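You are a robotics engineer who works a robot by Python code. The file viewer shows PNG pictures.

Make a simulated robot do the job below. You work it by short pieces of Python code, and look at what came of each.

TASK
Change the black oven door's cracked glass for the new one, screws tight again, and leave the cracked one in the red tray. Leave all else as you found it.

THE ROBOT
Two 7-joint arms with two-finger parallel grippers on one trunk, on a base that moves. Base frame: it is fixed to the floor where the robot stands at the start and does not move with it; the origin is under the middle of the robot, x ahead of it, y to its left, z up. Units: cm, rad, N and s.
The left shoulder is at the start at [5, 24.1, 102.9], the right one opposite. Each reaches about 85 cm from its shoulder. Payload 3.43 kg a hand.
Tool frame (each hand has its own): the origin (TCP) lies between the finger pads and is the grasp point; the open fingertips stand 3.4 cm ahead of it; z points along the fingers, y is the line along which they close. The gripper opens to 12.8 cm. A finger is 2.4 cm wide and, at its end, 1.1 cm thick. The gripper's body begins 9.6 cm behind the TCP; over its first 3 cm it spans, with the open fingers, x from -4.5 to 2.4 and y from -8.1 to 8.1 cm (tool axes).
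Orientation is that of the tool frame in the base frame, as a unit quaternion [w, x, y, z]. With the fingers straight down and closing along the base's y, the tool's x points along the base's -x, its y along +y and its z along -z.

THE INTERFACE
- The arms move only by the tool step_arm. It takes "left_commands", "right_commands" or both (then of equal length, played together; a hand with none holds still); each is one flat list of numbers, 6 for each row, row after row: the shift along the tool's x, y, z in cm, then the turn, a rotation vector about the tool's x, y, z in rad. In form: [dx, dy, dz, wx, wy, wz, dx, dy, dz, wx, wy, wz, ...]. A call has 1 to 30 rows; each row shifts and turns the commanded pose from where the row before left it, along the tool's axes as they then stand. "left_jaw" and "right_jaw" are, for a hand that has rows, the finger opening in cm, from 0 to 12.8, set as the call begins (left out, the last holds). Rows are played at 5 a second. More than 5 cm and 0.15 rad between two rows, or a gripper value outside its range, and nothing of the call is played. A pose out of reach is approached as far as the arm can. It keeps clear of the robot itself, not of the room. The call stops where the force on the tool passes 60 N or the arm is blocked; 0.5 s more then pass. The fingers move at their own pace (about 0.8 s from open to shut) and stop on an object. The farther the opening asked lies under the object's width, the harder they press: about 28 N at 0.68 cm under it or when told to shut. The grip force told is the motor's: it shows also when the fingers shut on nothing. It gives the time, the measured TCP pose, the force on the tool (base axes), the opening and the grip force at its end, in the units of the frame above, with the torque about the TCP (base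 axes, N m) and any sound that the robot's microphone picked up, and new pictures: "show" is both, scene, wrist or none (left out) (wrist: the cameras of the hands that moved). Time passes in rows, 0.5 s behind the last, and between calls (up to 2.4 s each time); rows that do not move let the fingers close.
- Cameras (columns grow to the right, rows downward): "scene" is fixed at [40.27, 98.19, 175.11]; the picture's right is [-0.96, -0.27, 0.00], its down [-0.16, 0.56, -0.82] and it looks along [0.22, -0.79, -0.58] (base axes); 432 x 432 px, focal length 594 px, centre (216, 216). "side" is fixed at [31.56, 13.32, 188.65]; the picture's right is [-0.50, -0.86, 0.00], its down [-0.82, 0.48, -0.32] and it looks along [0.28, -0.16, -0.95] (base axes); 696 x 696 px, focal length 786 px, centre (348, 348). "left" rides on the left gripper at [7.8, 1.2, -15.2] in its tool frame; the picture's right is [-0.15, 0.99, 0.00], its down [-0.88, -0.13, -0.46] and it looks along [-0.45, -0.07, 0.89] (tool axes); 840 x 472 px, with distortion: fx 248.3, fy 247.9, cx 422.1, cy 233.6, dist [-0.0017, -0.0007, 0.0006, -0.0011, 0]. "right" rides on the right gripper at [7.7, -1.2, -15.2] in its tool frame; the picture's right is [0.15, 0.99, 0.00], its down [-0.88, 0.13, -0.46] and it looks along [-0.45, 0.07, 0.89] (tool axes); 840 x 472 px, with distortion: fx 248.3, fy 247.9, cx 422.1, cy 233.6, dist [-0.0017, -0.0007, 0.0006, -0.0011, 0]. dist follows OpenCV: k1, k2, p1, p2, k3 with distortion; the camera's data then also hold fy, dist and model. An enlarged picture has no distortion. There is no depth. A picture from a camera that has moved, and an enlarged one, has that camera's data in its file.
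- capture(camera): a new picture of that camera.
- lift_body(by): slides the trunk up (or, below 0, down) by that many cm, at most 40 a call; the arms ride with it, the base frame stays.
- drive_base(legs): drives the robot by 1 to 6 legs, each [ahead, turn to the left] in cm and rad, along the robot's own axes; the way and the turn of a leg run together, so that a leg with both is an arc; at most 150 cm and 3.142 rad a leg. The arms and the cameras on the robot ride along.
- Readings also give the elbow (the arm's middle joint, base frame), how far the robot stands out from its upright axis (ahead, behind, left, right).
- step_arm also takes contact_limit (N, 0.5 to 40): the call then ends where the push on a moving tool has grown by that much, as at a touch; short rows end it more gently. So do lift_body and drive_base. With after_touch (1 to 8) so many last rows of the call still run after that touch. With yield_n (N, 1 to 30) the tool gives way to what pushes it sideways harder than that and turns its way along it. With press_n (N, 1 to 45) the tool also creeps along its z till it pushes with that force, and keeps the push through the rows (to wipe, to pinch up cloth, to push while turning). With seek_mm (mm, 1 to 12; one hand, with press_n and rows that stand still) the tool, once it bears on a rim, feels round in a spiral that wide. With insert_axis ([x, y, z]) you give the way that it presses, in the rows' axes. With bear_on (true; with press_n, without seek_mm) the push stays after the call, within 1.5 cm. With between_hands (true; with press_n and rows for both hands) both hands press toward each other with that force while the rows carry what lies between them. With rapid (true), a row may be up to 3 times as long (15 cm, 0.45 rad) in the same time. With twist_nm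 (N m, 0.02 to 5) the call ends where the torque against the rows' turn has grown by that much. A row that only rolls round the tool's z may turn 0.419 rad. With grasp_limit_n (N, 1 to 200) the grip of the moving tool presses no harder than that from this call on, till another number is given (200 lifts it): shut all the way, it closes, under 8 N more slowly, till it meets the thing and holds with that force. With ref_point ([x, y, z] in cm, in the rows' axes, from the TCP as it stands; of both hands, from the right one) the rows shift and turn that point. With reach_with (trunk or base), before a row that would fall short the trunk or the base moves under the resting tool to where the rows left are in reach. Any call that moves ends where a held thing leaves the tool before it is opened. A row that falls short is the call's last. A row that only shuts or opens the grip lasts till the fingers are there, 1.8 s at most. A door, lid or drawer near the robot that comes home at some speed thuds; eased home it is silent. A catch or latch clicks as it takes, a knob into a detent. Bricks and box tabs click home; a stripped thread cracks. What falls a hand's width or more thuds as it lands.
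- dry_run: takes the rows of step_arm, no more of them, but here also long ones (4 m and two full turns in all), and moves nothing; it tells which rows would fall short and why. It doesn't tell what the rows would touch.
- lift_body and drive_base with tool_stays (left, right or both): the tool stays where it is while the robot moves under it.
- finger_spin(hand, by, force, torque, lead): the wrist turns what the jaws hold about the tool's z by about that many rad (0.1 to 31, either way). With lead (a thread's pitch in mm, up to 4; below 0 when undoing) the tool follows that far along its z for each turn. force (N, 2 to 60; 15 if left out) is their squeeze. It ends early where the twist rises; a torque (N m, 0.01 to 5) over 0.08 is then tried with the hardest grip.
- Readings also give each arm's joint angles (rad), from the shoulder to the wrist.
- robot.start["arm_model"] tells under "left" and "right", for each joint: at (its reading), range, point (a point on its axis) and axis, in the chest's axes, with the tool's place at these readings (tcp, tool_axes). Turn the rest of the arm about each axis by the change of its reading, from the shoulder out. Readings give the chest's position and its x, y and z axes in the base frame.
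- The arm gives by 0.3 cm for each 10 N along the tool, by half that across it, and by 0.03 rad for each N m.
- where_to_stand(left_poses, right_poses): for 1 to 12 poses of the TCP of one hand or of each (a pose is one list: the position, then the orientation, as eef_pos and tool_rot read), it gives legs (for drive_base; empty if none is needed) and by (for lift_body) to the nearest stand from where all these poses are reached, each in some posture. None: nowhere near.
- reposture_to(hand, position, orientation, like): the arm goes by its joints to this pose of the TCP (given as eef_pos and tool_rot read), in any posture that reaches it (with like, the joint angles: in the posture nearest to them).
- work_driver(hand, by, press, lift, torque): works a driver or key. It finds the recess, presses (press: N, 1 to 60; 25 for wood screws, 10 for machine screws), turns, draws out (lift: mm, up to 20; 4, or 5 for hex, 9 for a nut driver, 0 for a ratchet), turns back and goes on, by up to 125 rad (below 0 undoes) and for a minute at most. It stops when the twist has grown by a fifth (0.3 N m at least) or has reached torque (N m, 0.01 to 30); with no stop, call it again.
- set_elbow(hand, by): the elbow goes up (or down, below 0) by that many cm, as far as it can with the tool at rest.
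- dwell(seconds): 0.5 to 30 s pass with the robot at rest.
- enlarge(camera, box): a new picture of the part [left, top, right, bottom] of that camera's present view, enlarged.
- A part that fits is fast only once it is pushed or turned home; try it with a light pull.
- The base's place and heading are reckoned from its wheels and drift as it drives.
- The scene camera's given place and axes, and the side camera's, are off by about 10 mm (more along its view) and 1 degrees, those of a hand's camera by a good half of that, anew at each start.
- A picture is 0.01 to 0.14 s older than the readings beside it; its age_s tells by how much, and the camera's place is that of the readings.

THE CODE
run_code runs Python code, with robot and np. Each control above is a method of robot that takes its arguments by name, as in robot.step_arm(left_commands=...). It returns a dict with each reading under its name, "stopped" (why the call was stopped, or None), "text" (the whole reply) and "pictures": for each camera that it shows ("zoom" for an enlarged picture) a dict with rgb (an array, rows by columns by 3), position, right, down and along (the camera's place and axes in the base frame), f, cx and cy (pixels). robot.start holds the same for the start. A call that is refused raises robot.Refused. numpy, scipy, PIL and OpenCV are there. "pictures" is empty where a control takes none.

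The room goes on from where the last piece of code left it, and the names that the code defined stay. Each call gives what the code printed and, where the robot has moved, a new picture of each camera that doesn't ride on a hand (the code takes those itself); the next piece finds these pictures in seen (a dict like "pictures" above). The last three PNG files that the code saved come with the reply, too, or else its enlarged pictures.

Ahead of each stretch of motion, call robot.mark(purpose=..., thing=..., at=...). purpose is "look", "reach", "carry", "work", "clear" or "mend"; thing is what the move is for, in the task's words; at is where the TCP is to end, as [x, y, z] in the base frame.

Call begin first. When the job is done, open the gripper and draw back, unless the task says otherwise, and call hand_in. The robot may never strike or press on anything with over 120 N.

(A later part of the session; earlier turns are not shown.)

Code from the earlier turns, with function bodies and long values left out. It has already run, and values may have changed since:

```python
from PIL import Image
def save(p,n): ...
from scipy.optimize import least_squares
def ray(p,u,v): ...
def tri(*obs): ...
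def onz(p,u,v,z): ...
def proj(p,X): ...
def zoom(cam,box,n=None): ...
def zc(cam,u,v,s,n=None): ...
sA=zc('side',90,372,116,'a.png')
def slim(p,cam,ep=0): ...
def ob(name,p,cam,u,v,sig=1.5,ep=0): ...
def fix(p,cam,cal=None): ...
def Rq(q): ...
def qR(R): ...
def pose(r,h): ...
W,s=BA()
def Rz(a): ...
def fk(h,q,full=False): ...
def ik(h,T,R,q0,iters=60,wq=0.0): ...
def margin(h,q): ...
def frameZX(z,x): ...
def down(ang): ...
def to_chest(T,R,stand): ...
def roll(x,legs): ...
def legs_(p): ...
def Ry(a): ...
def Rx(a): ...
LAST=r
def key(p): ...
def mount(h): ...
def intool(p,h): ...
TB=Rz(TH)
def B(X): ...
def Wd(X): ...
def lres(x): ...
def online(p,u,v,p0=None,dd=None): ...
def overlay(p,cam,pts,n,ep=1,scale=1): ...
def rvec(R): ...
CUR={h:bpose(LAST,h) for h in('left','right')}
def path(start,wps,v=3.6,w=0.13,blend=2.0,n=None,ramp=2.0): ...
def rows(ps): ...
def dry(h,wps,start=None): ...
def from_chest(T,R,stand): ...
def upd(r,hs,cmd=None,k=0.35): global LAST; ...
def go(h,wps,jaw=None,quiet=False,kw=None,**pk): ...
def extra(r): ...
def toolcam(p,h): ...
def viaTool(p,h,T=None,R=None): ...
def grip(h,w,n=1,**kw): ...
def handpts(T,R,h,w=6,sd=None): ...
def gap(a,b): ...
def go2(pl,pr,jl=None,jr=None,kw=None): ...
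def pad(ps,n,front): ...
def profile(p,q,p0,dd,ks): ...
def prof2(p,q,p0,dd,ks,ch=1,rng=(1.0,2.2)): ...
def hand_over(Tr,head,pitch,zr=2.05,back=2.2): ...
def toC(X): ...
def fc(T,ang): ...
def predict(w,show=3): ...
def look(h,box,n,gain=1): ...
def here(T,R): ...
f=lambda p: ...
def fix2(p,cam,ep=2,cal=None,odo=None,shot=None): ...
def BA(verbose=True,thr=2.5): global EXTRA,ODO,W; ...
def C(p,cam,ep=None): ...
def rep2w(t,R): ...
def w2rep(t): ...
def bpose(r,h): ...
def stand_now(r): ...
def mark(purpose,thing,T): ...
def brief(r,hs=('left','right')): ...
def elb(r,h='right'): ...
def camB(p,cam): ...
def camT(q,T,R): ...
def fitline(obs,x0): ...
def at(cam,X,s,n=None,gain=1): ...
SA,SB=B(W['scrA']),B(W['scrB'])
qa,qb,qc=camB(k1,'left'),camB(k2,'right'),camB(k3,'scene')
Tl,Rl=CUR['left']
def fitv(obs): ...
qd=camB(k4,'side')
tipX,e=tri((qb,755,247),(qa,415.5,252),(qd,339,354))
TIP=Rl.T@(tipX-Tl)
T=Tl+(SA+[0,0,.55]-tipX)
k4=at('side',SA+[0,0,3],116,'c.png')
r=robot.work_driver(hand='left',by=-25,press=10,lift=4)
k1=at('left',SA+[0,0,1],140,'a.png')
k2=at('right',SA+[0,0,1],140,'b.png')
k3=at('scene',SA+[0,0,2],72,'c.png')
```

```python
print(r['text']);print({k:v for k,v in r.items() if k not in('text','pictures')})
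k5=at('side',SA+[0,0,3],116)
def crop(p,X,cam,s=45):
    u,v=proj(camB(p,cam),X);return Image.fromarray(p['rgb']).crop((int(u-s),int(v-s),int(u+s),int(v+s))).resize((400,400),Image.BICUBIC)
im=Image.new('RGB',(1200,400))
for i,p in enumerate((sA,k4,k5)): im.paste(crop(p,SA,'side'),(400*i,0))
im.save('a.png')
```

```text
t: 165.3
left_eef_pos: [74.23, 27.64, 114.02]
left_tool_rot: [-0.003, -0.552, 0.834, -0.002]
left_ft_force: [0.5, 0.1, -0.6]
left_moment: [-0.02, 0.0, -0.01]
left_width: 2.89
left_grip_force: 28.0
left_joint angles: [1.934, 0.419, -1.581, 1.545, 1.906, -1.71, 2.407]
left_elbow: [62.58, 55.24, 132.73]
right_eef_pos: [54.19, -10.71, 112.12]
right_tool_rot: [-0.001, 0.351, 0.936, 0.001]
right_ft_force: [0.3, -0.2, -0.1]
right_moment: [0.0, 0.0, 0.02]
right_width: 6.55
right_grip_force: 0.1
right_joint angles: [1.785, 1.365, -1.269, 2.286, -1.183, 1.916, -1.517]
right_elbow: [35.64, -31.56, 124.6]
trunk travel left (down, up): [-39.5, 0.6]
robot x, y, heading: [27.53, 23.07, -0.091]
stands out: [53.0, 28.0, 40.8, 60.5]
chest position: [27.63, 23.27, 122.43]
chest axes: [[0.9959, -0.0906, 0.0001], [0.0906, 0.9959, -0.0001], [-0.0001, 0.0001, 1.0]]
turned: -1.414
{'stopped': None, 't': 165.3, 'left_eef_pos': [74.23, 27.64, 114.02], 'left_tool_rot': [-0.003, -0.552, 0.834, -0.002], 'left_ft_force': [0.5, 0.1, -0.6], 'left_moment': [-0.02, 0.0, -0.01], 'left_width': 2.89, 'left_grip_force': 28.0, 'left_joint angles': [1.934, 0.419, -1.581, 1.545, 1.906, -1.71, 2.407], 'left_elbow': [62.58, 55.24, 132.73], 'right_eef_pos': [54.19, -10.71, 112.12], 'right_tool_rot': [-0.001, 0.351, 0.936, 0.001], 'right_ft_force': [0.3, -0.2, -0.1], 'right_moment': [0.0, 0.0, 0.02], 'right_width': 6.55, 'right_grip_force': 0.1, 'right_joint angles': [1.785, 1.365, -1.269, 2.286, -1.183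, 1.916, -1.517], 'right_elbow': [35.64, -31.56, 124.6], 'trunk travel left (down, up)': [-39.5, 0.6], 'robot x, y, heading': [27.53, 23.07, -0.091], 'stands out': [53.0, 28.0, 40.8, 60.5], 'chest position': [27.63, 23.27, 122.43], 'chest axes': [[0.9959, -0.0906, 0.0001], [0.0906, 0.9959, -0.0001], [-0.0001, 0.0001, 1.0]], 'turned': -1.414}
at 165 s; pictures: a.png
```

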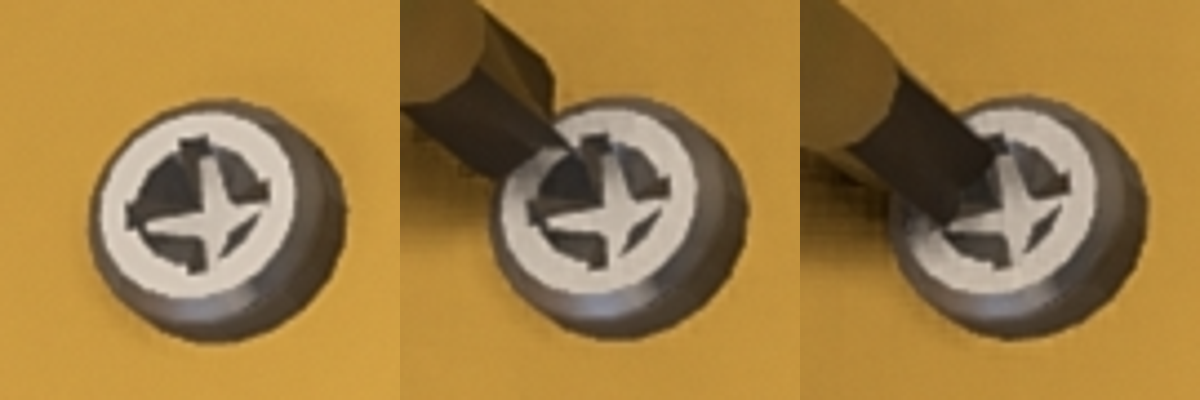

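```python
def ang_of(R): return np.arctan2(R[1,0],R[0,0])
def tip_pose(X,ang):
    R=down(ang);return np.array(X,float)-R@TIP,R
a0=ang_of(CUR['left'][1]);print(np.degrees(a0),CUR['left'][0]+CUR['left'][1]@TIP)
mark('work','screw',SA+[0,0,17.6])
wp=[tip_pose(SA+[0,0,.45],a0-k*np.pi/4) for k in(1,2,3,4)]
r=go('left',wp,w=.14)
k1=at('left',SA+[0,0,1],140,'a.png');k2=at('right',SA+[0,0,1],140,'b.png');k4=at('side',SA+[0,0,3],116,'c.png')
```

```text
-91.81820003512524 [58.602 53.095 96.156]
t 170.6 stopped: None
  left [ 58.676  53.122 114.42 ] z [ 0.  0. -1.] x [0.032 0.999 0.   ] F [0.7, -0.2, -0.1] M [-0.02, 0.03, 0.02] w 2.89 g 28.3 q [1.854, 0.407, -1.456, 1.532, 1.827, -1.801, -0.712]
   err [ 0.014 -0.032  0.171] rows 25
   >> left joints allow a turn about the tool's z of: [2.269, -3.84]
at 171 s; pictures: scene, side, a.png, b.png, c.png
```

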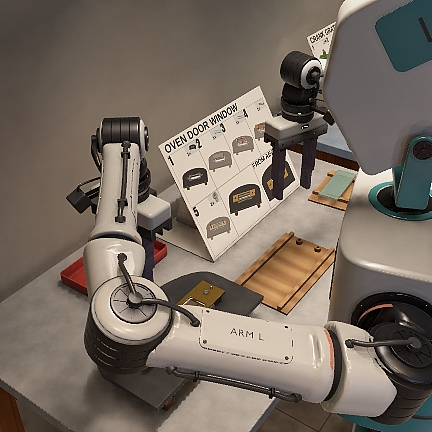

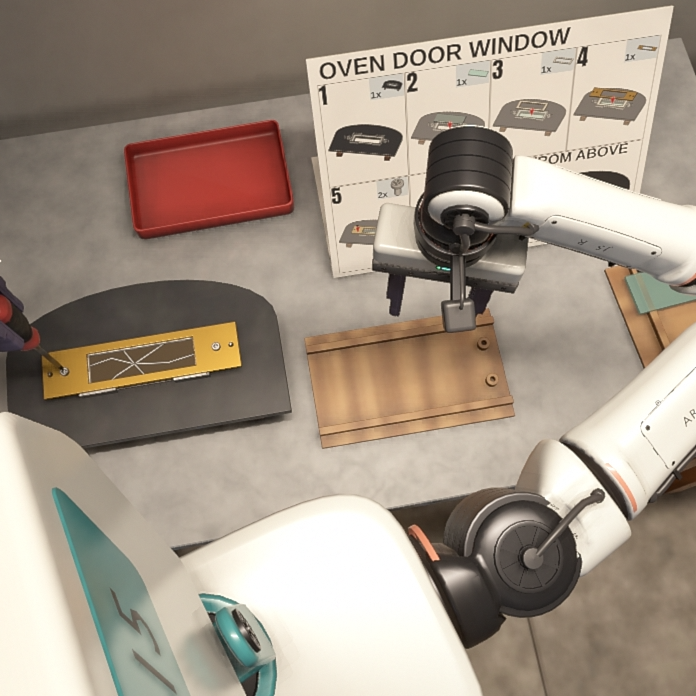

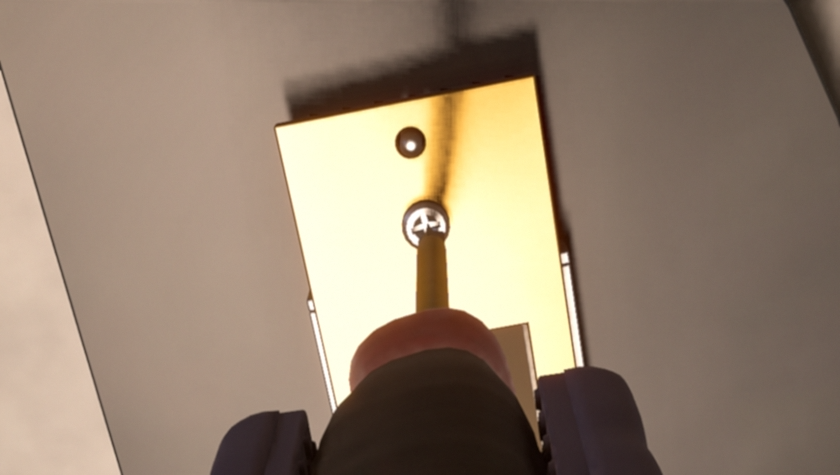

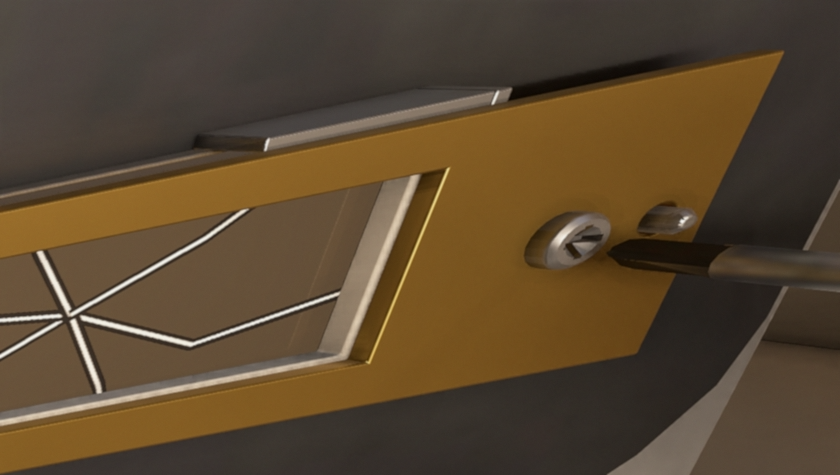

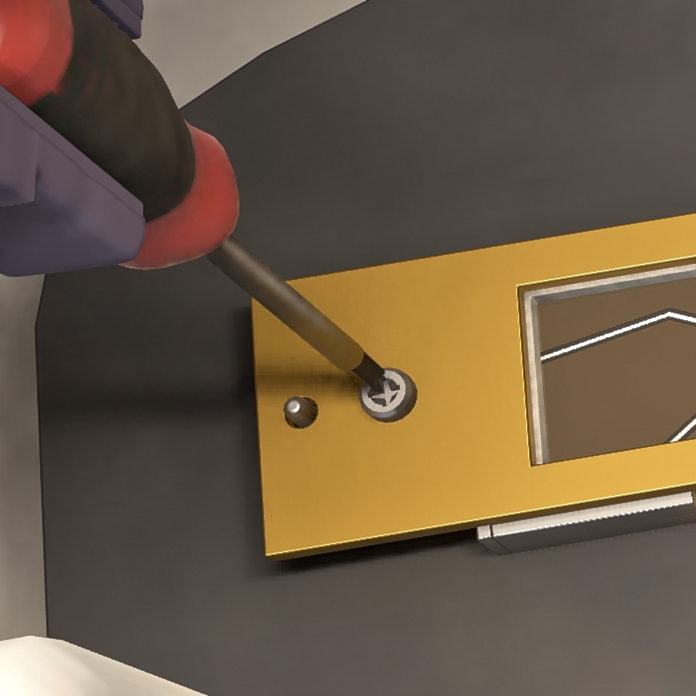

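```python
ql=viaTool(k1,'left');Tl,Rl=CUR['left']
scr=onz(ql,426,226,SA[2]);tp=onz(ql,431.5,235,SA[2]+.5);print('left cam: screw',scr,'tip',tp,'tip in tool',Rl.T@(tp-Tl))
qb=camB(k2,'right');print('right cam: screw',onz(qb,583,242,SA[2]),'tip',onz(qb,606,253,SA[2]+.45),onz(qb,606,253,SA[2]+.35))
d_=scr-tp;d_[2]=-.3
r=go('left',[(Tl+d_*[.8,.8,1],Rl)],v=.6,blend=1)
r=robot.step_arm(left_commands=[0.]*6*6,press_n=10);upd(r,['left']);brief(r,['left']);extra(r)
k1=at('left',SA+[0,0,1],140,'a.png');k2=at('right',SA+[0,0,1],140,'b.png');k4=at('side',SA+[0,0,3],116,'c.png')
```

```text
left cam: screw [58.565 53.098 95.935] tip [58.669 52.993 96.435] tip in tool [-0.15   0.006 17.874]
right cam: screw [58.67  53.121 95.935] tip [58.808 53.04  96.385] [58.85  53.179 96.285]
t 171.3 stopped: None
  left [ 58.501  53.215 113.98 ] z [ 0.  0. -1.] x [0.03 1.   0.  ] F [0.2, 0.1, -1.2] M [0.01, 0.0, 0.0] w 2.89 g 27.5 q [1.848, 0.415, -1.457, 1.545, 1.824, -1.798, -0.709]
   err [-0.083 -0.012 -0.029] rows 2
   >> left joints allow a turn about the tool's z of: [2.269, -3.84]
t 172.7 stopped: None
  left [ 58.526  53.343 113.65 ] z [ 0.005 -0.006 -1.   ] x [ 0.032  0.999 -0.006] F [-0.6, -1.1, 10.1] M [-0.05, 0.06, -0.01] w 2.89 g 27.5 q [1.836, 0.421, -1.457, 1.553, 1.817, -1.785, -0.707]
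   >> left joints allow a turn about the tool's z of: [2.269, -4.189]
at 173 s; pictures: scene, side, a.png, b.png, c.png
```

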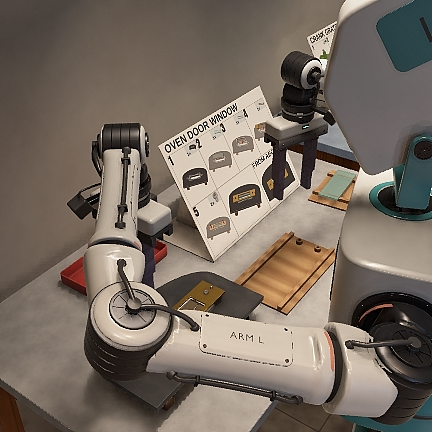

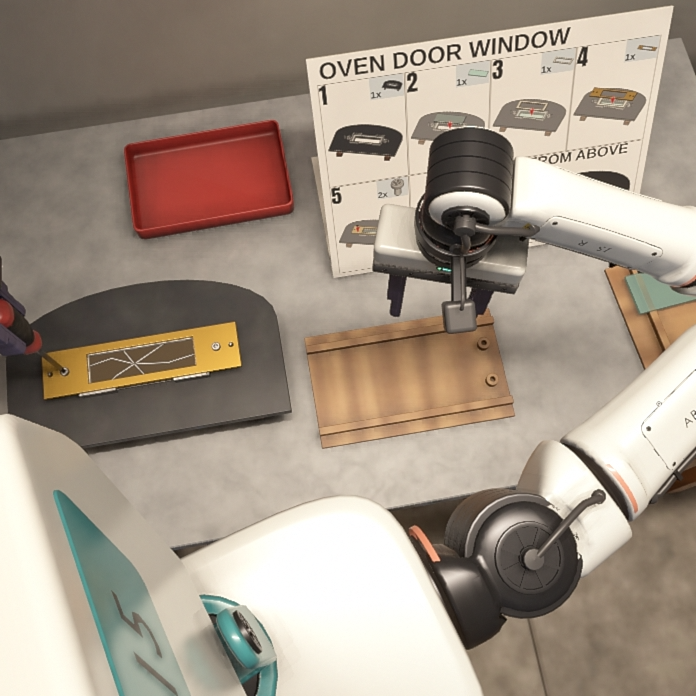

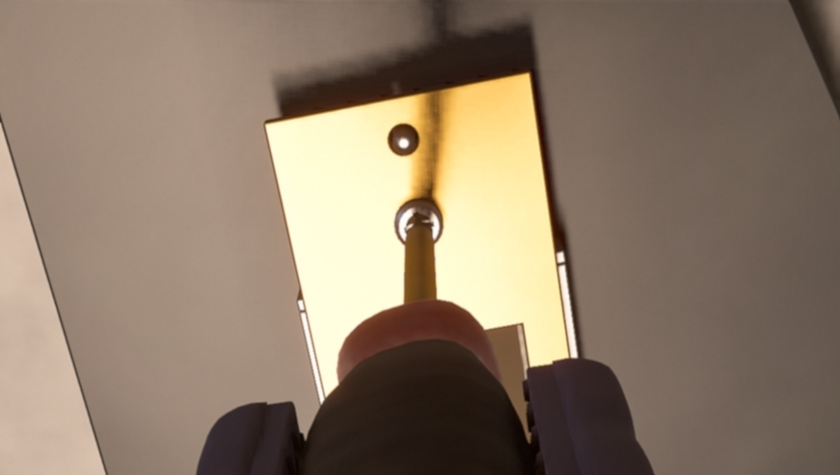

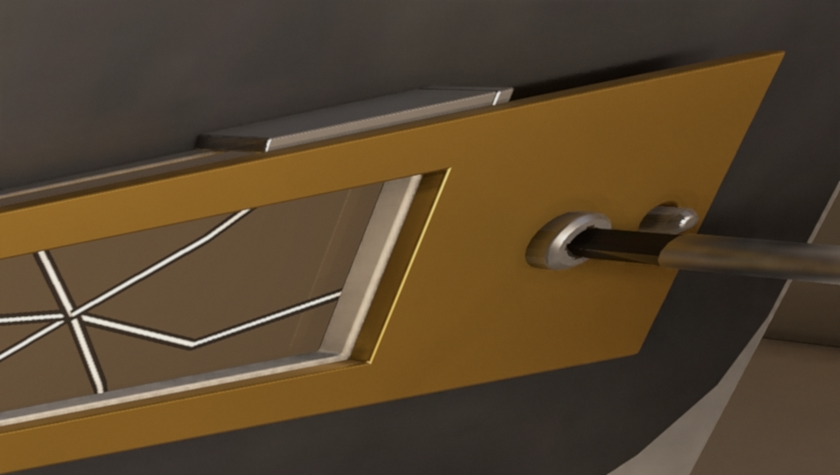

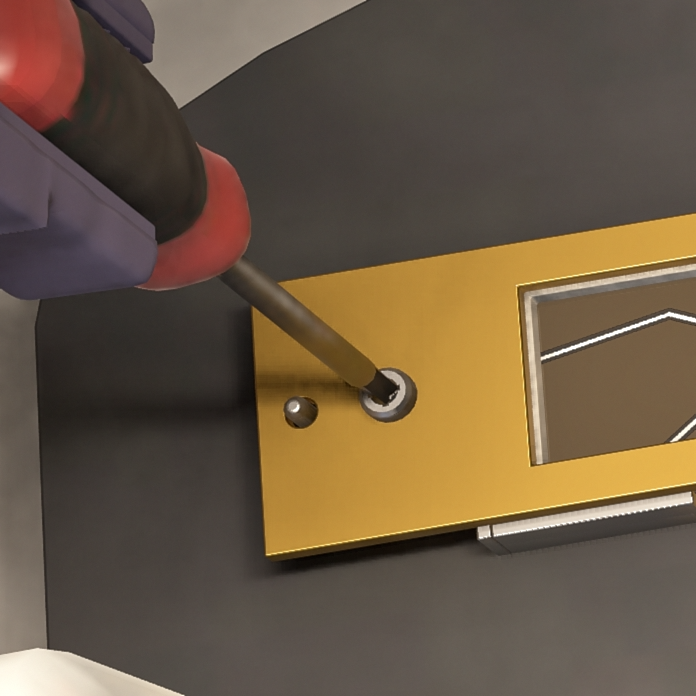

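```python
r=robot.step_arm(left_commands=[0,0,0,0,0,-.05]*8,press_n=15,twist_nm=1.5,ref_point=[float(x) for x in TIP]);upd(r,['left']);brief(r,['left']);extra(r)
print(np.degrees(ang_of(CUR['left'][1])))
k1=at('left',SA+[0,0,1],140,'a.png');k2=at('right',SA+[0,0,1],140,'b.png');k4=at('side',SA+[0,0,3],116,'c.png')
```

```text
t 174.7 stopped: None
  left [ 58.48   53.185 113.61 ] z [-0.003 -0.003 -1.   ] x [-0.356  0.934 -0.001] F [-0.8, 0.5, 13.8] M [-0.01, 0.18, -0.02] w 2.89 g 28.2 q [1.847, 0.414, -1.471, 1.546, 1.826, -1.782, -0.314]
   >> left joints allow a turn about the tool's z of: [2.618, -3.84]
110.85901603433281
at 175 s; pictures: scene, side, a.png, b.png, c.png
```

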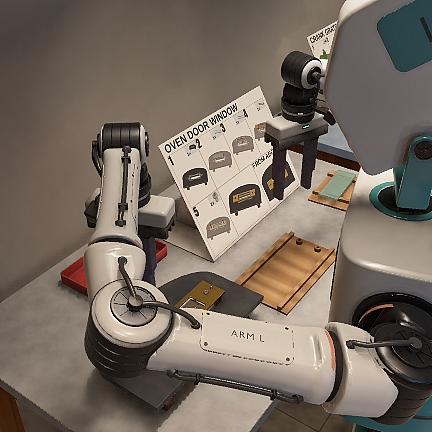

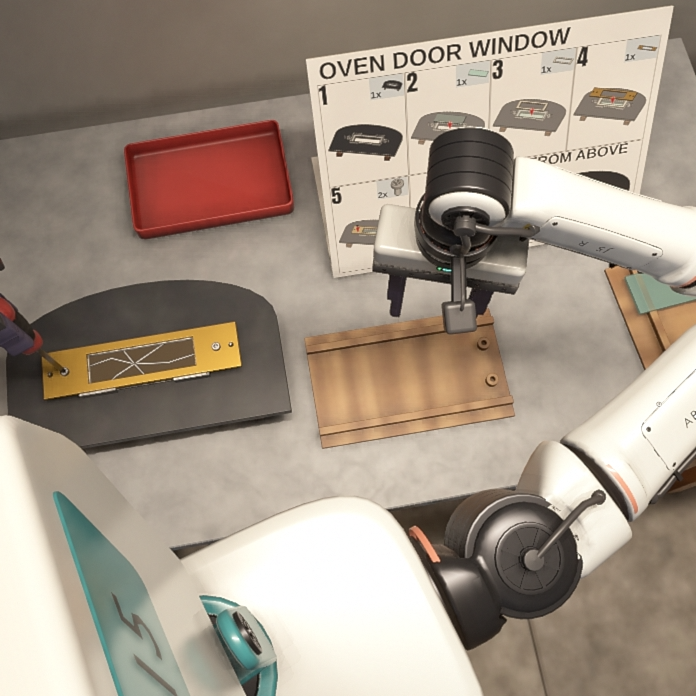

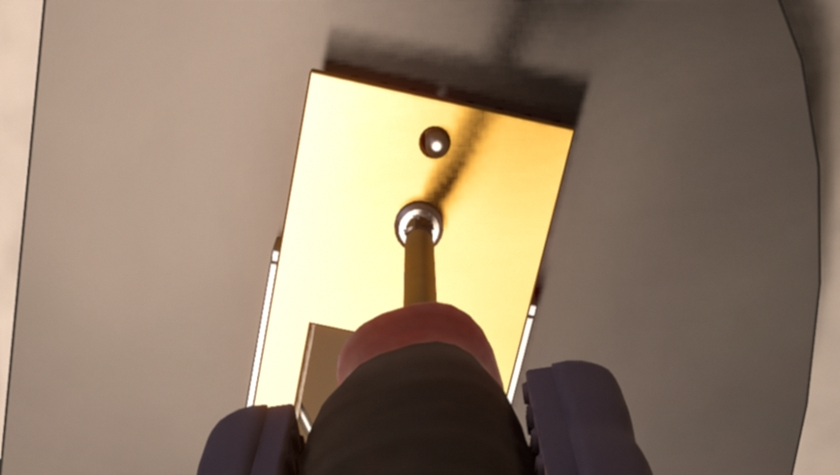

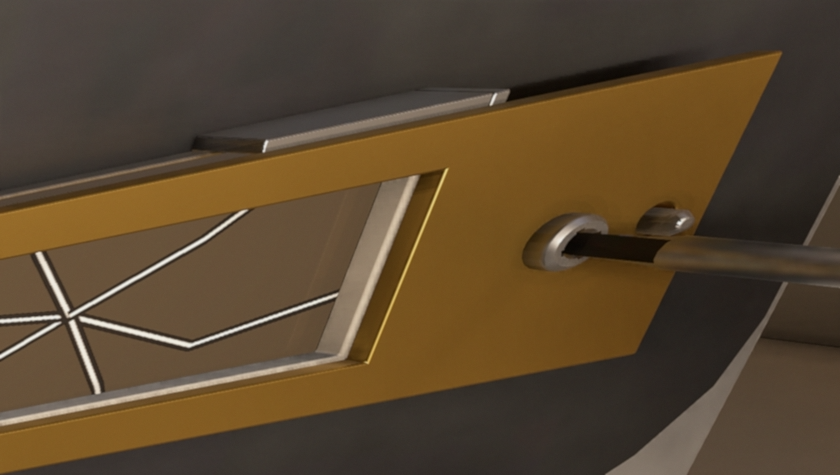

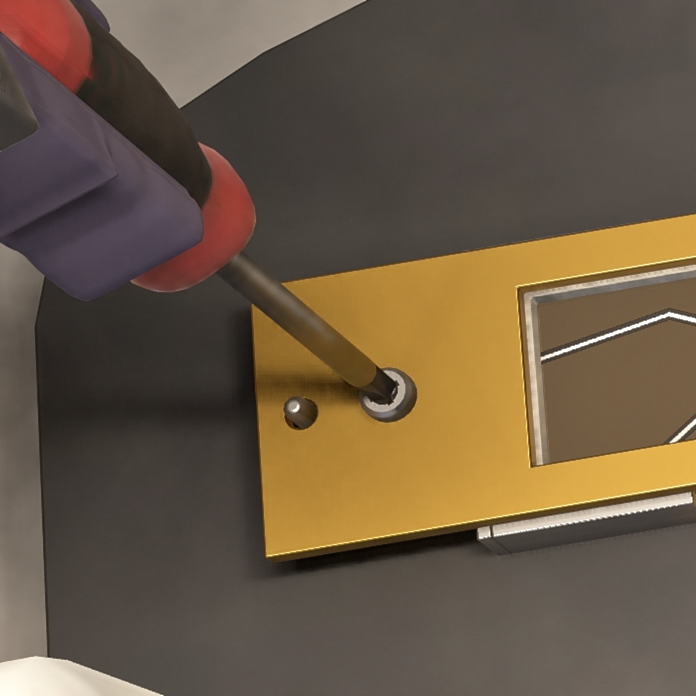

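```python
def stroke(by,press=8,seat=2,twist=None,step=.36):
    n=int(np.ceil(abs(by)/step))+1;wt=np.ones(n);wt[0]=wt[-1]=.5;wt*=by/wt.sum()
    cmd=[0.]*6*seat+[x for a in wt for x in(0,0,0,0,0,float(a))]
    kw=dict(twist_nm=twist) if twist else {}
    r=robot.step_arm(left_commands=cmd,press_n=press,ref_point=[float(x) for x in TIP],**kw);upd(r,['left'])
    T,R=CUR['left'];print('stroke',by,'stop',r['stopped'],'tip',T+R@TIP,'ang',round(np.degrees(ang_of(R)),1),'F',r['left_ft_force'],'M',r['left_moment'],'q7',r['left_joint angles'][6]);return r
def rewind(S,by,h=.3):
    """lift the tip out to h over the point S and roll back by 'by' about it"""
    T,R=CUR['left'];a=ang_of(R);n=int(np.ceil(abs(by)/.39))+1;wt=np.ones(n);wt[0]=wt[-1]=.5;wt=np.cumsum(wt)/wt.sum()
    X=np.array(S)+[0,0,h];ps=[CUR['left'],tip_pose(X,a),tip_pose(X,a)]+[tip_pose(X,a-by*k) for k in wt]
    rw=np.array(rows(ps)).reshape(-1,6);rw[2:,3:5]=0
    r=robot.step_arm(left_commands=[float(x) for x in rw.ravel()]);upd(r,['left'],{'left':ps[-1]})
    T,R=CUR['left'];print('rewind stop',r['stopped'],'tip',T+R@TIP,'ang',round(np.degrees(ang_of(R)),1),'q7',r['left_joint angles'][6]);return r
r=stroke(-2.9,seat=0,twist=1.0)
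T,R=CUR['left'];SAt=(T+R@TIP)+[0,0,.27]
k1=at('left',SA+[0,0,1],140,'a.png');k2=at('right',SA+[0,0,1],140,'b.png')
```

```text
stroke -2.9 stop None tip [58.612 52.944 95.758] ang -83.2 F [-0.1, -0.1, 7.9] M [0.03, 0.01, 0.02] q7 2.571
at 177 s; pictures: scene, side, a.png, b.png
```

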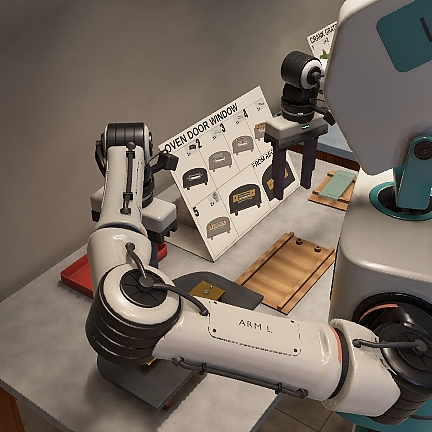

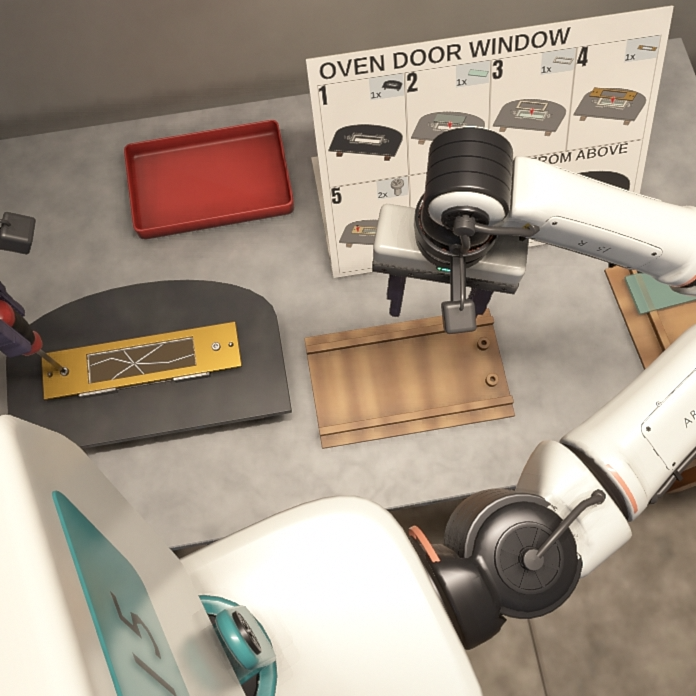

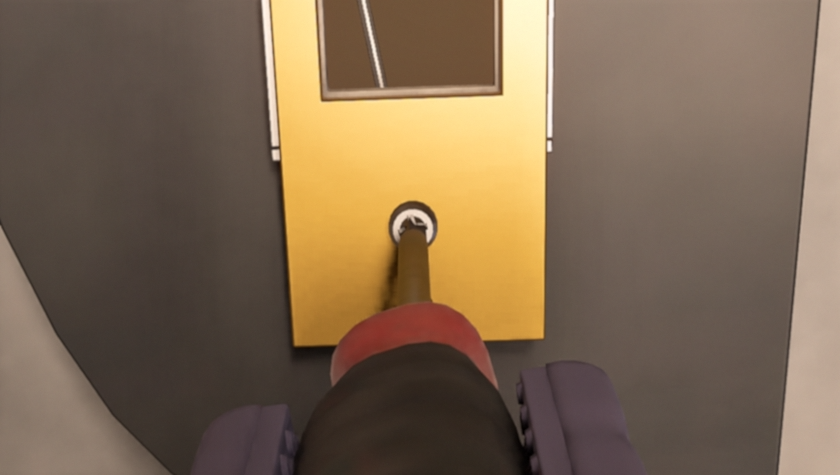

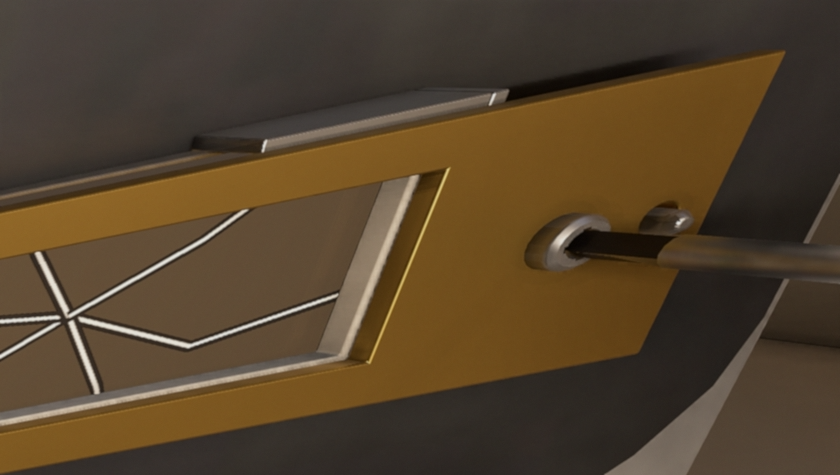

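```python
turnedA=3.3
for i in range(2):
    r=rewind(SA+[0,0,turnedA/2/np.pi*.09],1.5*np.pi)
    r=stroke(-1.5*np.pi,twist=1.0);turnedA+=1.5*np.pi
    if r['stopped']: break
k1=at('left',SA+[0,0,1],140,'a.png');k2=at('right',SA+[0,0,1],140,'b.png')
```

```text
rewind stop None tip [58.592 53.046 96.2  ] ang 6.8 q7 -2.145
stroke -4.71238898038469 stop None tip [58.635 52.889 96.077] ang -83.0 F [-0.5, -0.6, 7.6] M [-0.17, 0.12, -0.03] q7 2.515
rewind stop None tip [58.628 53.138 95.857] ang 6.9 q7 -2.135
stroke -4.71238898038469 stop None tip [58.493 53.071 96.026] ang -83.2 F [-1.9, -3.0, 8.6] M [-0.52, 0.27, -0.01] q7 2.527
at 192 s; pictures: scene, side, a.png, b.png
```

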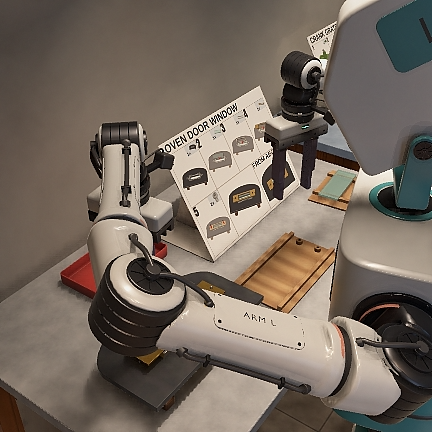

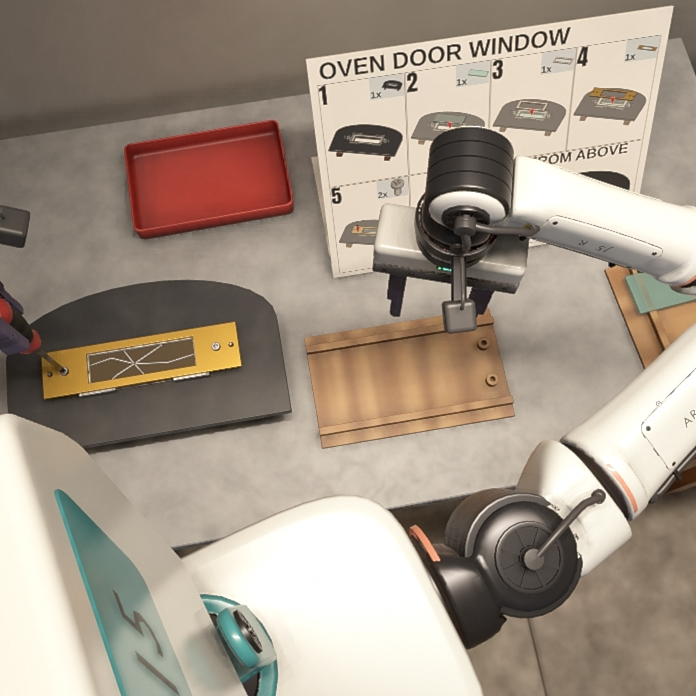

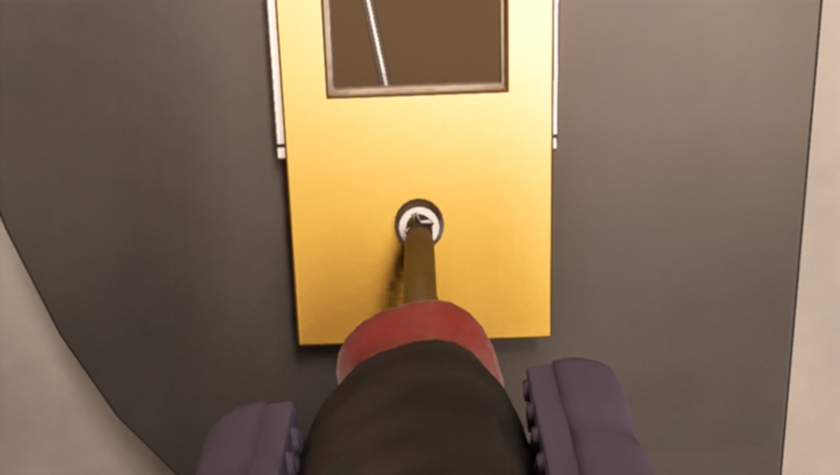

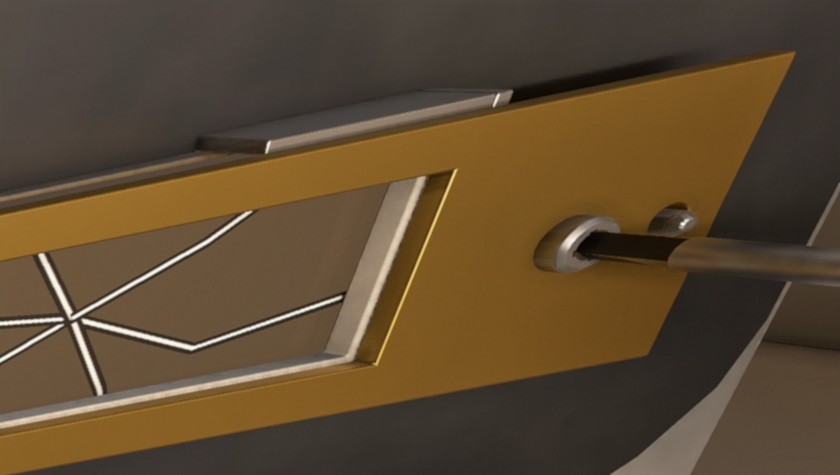

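```python
def Fb(r,h): return TB.T@rep2w([0,0,0],np.eye(3))[1]@np.array(r[h+'_ft_force'])
def Mb(r,h): return TB.T@rep2w([0,0,0],np.eye(3))[1]@np.array(r[h+'_moment'])
def side_force(r):
    F,M=Fb(r,'left'),Mb(r,'left');return .25*F[:2]+.75*np.array([-M[1],M[0]])/.179
def rewind(by,lift=.8,gain=.08):
    f=side_force(LAST);R=CUR['left'][1];d=R.T@np.r_[f*gain,0]
    n=int(np.ceil(abs(by)/.38))+1;wt=np.ones(n);wt[0]=wt[-1]=.5;wt*=by/wt.sum()
    cmd=[d[0]*.5,d[1]*.5,-lift*.7,0,0,0,d[0]*.5,d[1]*.5,-lift*.3,0,0,0]+[x for a in wt for x in(0,0,0,0,0,a)]
    r=robot.step_arm(left_commands=[float(x) for x in cmd],ref_point=[float(x) for x in TIP]);upd(r,['left'])
    T,R=CUR['left'];print('rewind f',f,'stop',r['stopped'],'tip',T+R@TIP,'z',R[:,2],'ang',round(np.degrees(ang_of(R)),1),'F',r['left_ft_force'],'q7',r['left_joint angles'][6]);return r
print(CUR['left'][1][:,2],side_force(LAST),Fb(LAST,'left'))
r=rewind(1.5*np.pi)
k1=at('left',SA+[0,0,1],140,'a.png');k2=at('right',SA+[0,0,1],140,'b.png')
```

```text
[-0.005 -0.013 -1.   ] [-0.439 -3.311] [-0.688 -3.484  8.6  ]
rewind f [-0.439 -3.311] stop None tip [58.532 53.164 96.247] z [-0.004  0.007 -1.   ] ang 7.4 F [-0.6, -0.3, 0.2] q7 -2.124
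at 196 s; pictures: scene, side, a.png, b.png
```

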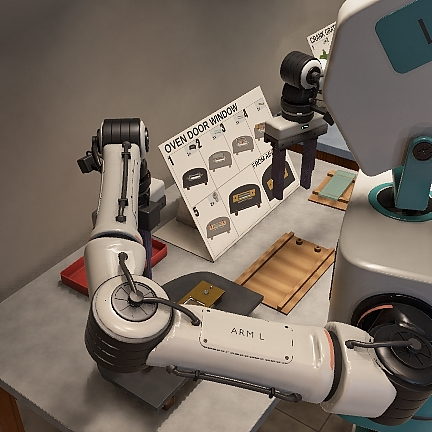

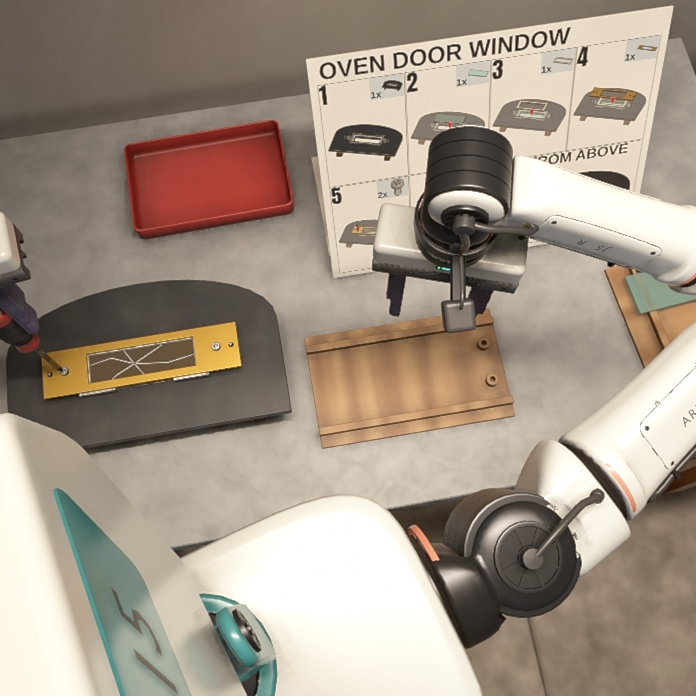

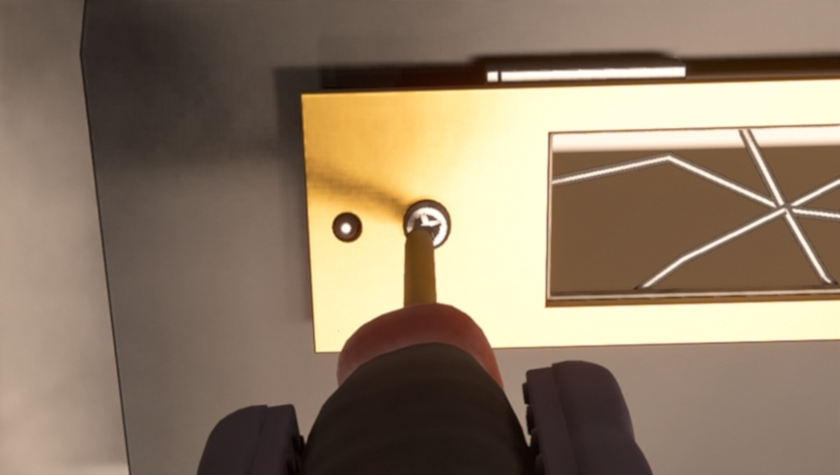

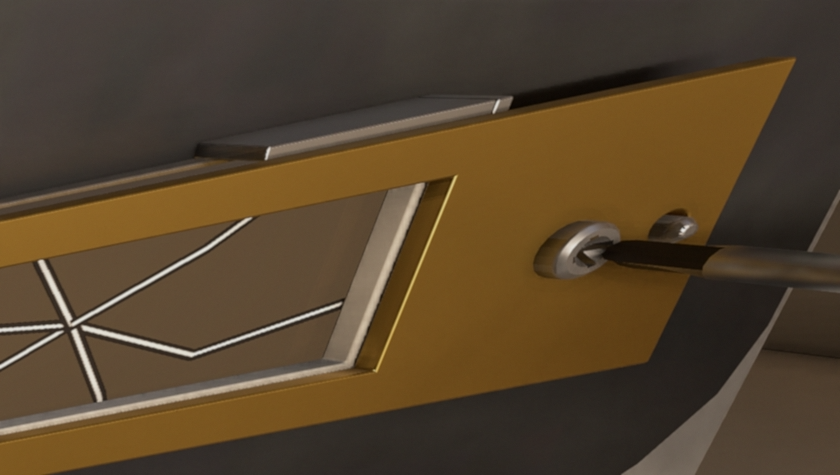

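```python
def stroke(by,press=8,seat=2,twist=None,step=.36,shift=(0,0)):
    n=int(np.ceil(abs(by)/step))+1;wt=np.ones(n);wt[0]=wt[-1]=.5;wt*=by/wt.sum()
    cmd=[0.]*6*seat+[x for a in wt for x in(0,0,0,0,0,float(a))]
    if seat: cmd[0],cmd[1]=float(shift[0]),float(shift[1])
    kw=dict(twist_nm=twist) if twist else {}
    r=robot.step_arm(left_commands=cmd,press_n=press,ref_point=[float(x) for x in TIP],**kw);upd(r,['left'])
    T,R=CUR['left'];print('stroke',round(by,2),'stop',r['stopped'],'tip',T+R@TIP,'ang',round(np.degrees(ang_of(R)),1),'F',r['left_ft_force'],'M',r['left_moment'],'q7',r['left_joint angles'][6]);return r
r=stroke(-1.5*np.pi,twist=1.0,shift=(0,.15))
r=rewind(1.5*np.pi,lift=.9,gain=.09)
k0=at('left',SA+[0,0,1],140,'c.png')
r=stroke(-1.5*np.pi,twist=1.0)
k1=at('left',SA+[0,0,1],140,'a.png');k2=at('right',SA+[0,0,1],140,'b.png')
```

```text
stroke -4.71 stop None tip [58.575 52.968 95.907] ang -82.9 F [-1.4, 0.0, 6.6] M [0.07, 0.15, -0.03] q7 2.539
rewind f [-1.018 -0.08 ] stop None tip [58.534 53.011 96.427] z [ 0.002  0.009 -1.   ] ang 7.3 F [-0.6, -0.5, 0.0] q7 -2.114
stroke -4.71 stop None tip [58.487 52.93  96.038] ang -82.6 F [0.4, -0.6, 7.9] M [-0.06, 0.04, 0.01] q7 2.553
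at 207 s; pictures: scene, side, c.png, a.png, b.png
```

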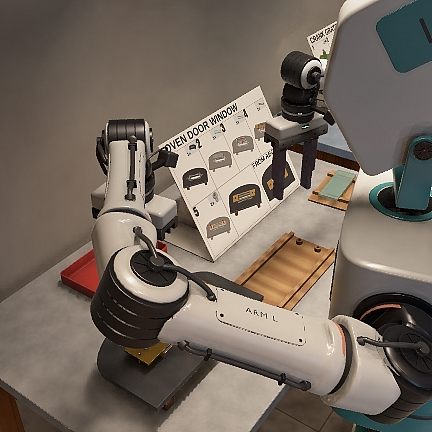

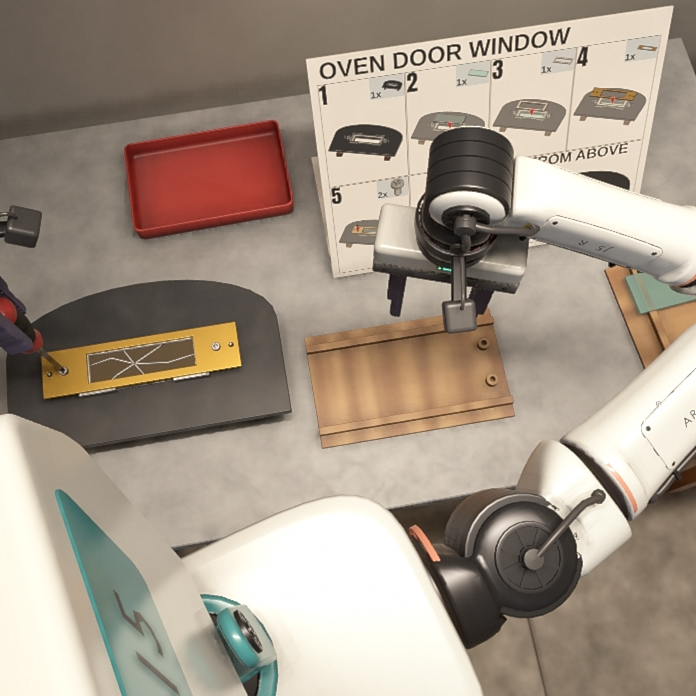

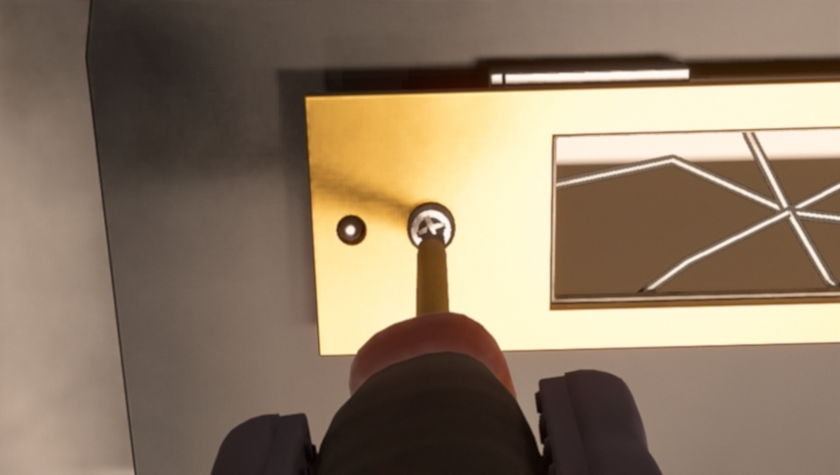

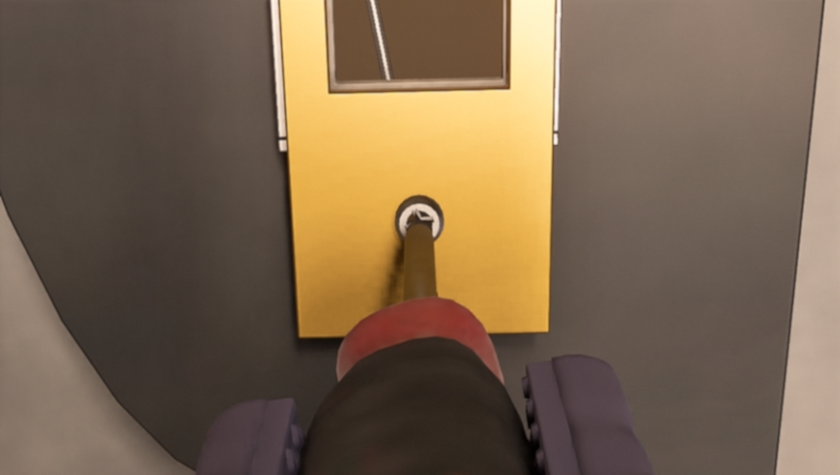

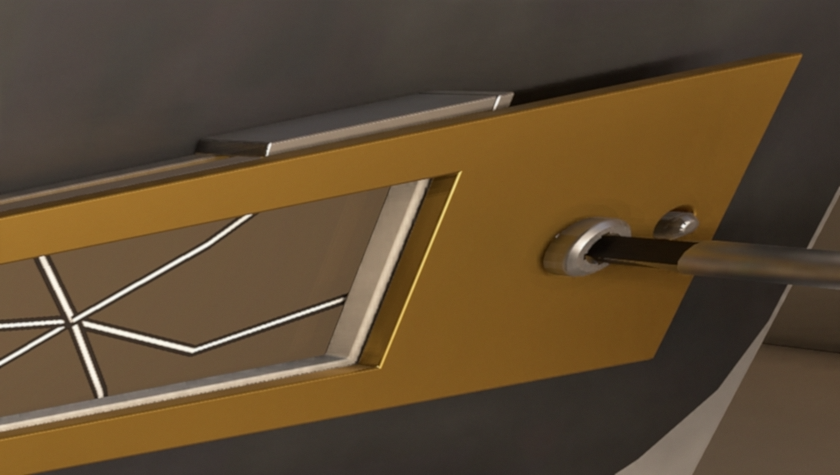

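```python
def strip(ps,X,cam,n,s=(110,70),k=3):
    im=Image.new('RGB',(2*s[0]*k,2*s[1]*k*len(ps)))
    for i,p in enumerate(ps):
        u,v=proj(camB(p,cam),X);u,v=int(round(u)),int(round(v))
        im.paste(Image.fromarray(p['rgb']).crop((u-s[0],v-s[1],u+s[0],v+s[1])).resize((2*s[0]*k,2*s[1]*k),Image.BICUBIC),(0,2*s[1]*k*i))
    im.save(n)
seq=[k2]
for i in range(2):
    r=rewind(1.5*np.pi,lift=.9,gain=.09);r=stroke(-1.5*np.pi,twist=1.0);seq.append(at('right',SA+[0,0,1],140))
    if r['stopped']: break
strip(seq,SA+[0,.5,0],'right','a.png',s=(110,50))
```

```text
rewind f [ 0.082 -0.399] stop None tip [58.521 53.013 96.488] z [-0.007  0.004 -1.   ] ang 7.3 F [0.6, 0.1, -1.0] q7 -2.122
stroke -4.71 stop None tip [58.57  52.97  96.058] ang -82.8 F [0.4, 0.6, 7.3] M [-0.02, 0.0, -0.01] q7 2.55
rewind f [0.069 0.098] stop None tip [58.485 53.078 96.567] z [-0.001  0.01  -1.   ] ang 7.3 F [0.3, 1.1, -0.3] q7 -2.117
stroke -4.71 stop None tip [58.498 53.037 96.198] ang -82.6 F [-0.5, 0.6, 8.3] M [0.1, 0.02, -0.02] q7 2.548
at 222 s; pictures: scene, side, a.png
```

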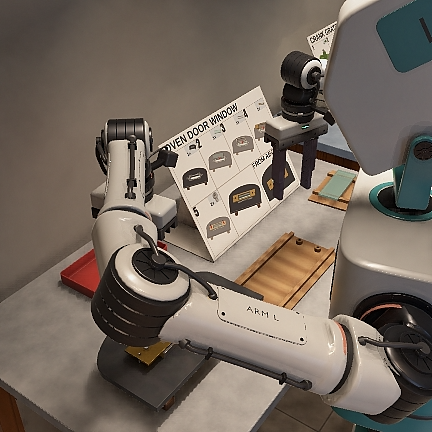

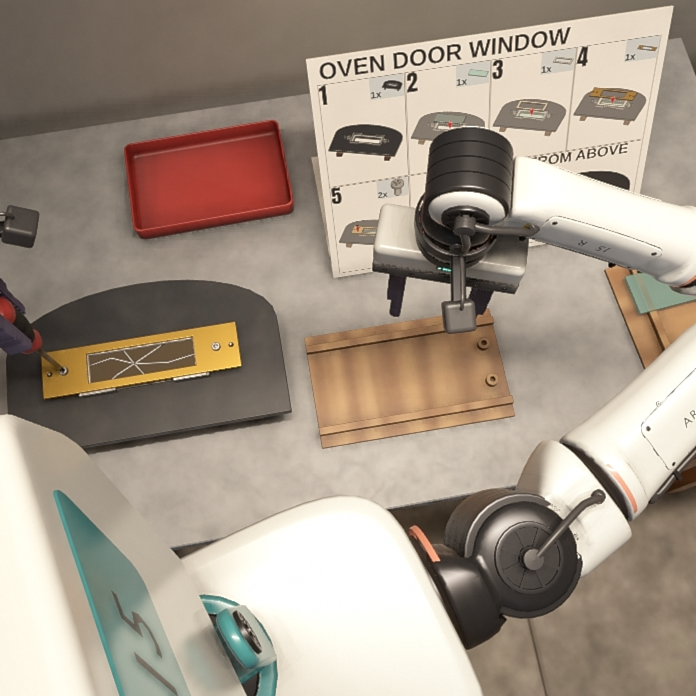

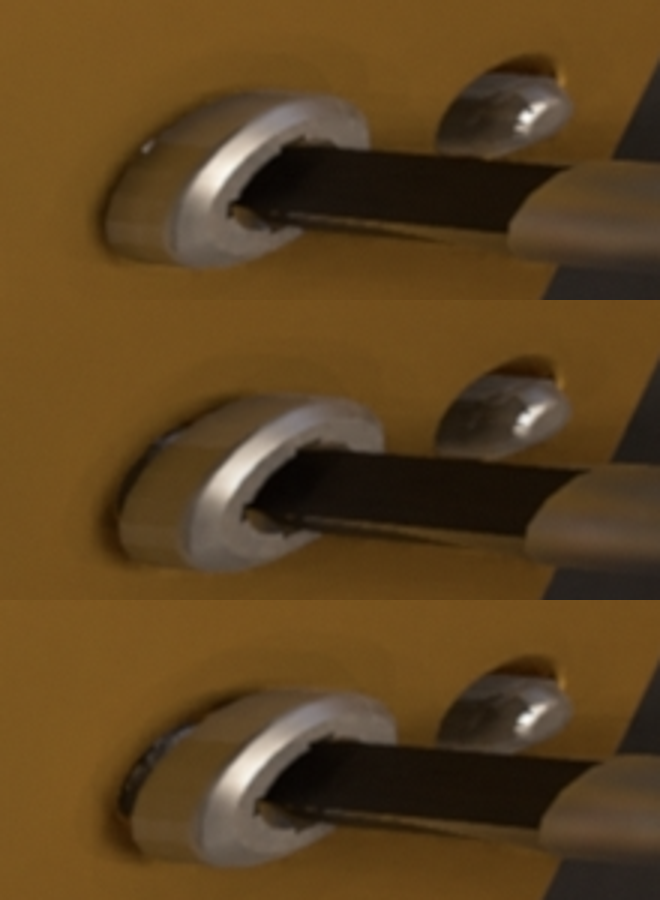

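```python
seq=seq[-1:]
r=rewind(1.5*np.pi,lift=.9,gain=.09);r=stroke(-1.5*np.pi,twist=1.0,press=6);extra(r);seq.append(at('right',SA+[0,0,1],140))
strip(seq,SA+[0,.5,0],'right','a.png',s=(110,50))
```

```text
rewind f [-0.4    0.455] stop None tip [58.47  52.989 96.738] z [-0.006  0.009 -1.   ] ang 7.4 F [-0.3, -1.0, -1.5] q7 -2.115
stroke -4.71 stop None tip [58.5   52.992 96.248] ang -82.2 F [0.0, -0.2, 6.7] M [-0.04, -0.09, 0.0] q7 2.559
   >> left joints allow a turn about the tool's z of: [5.585, -0.873]
at 230 s; pictures: scene, side, a.png
```

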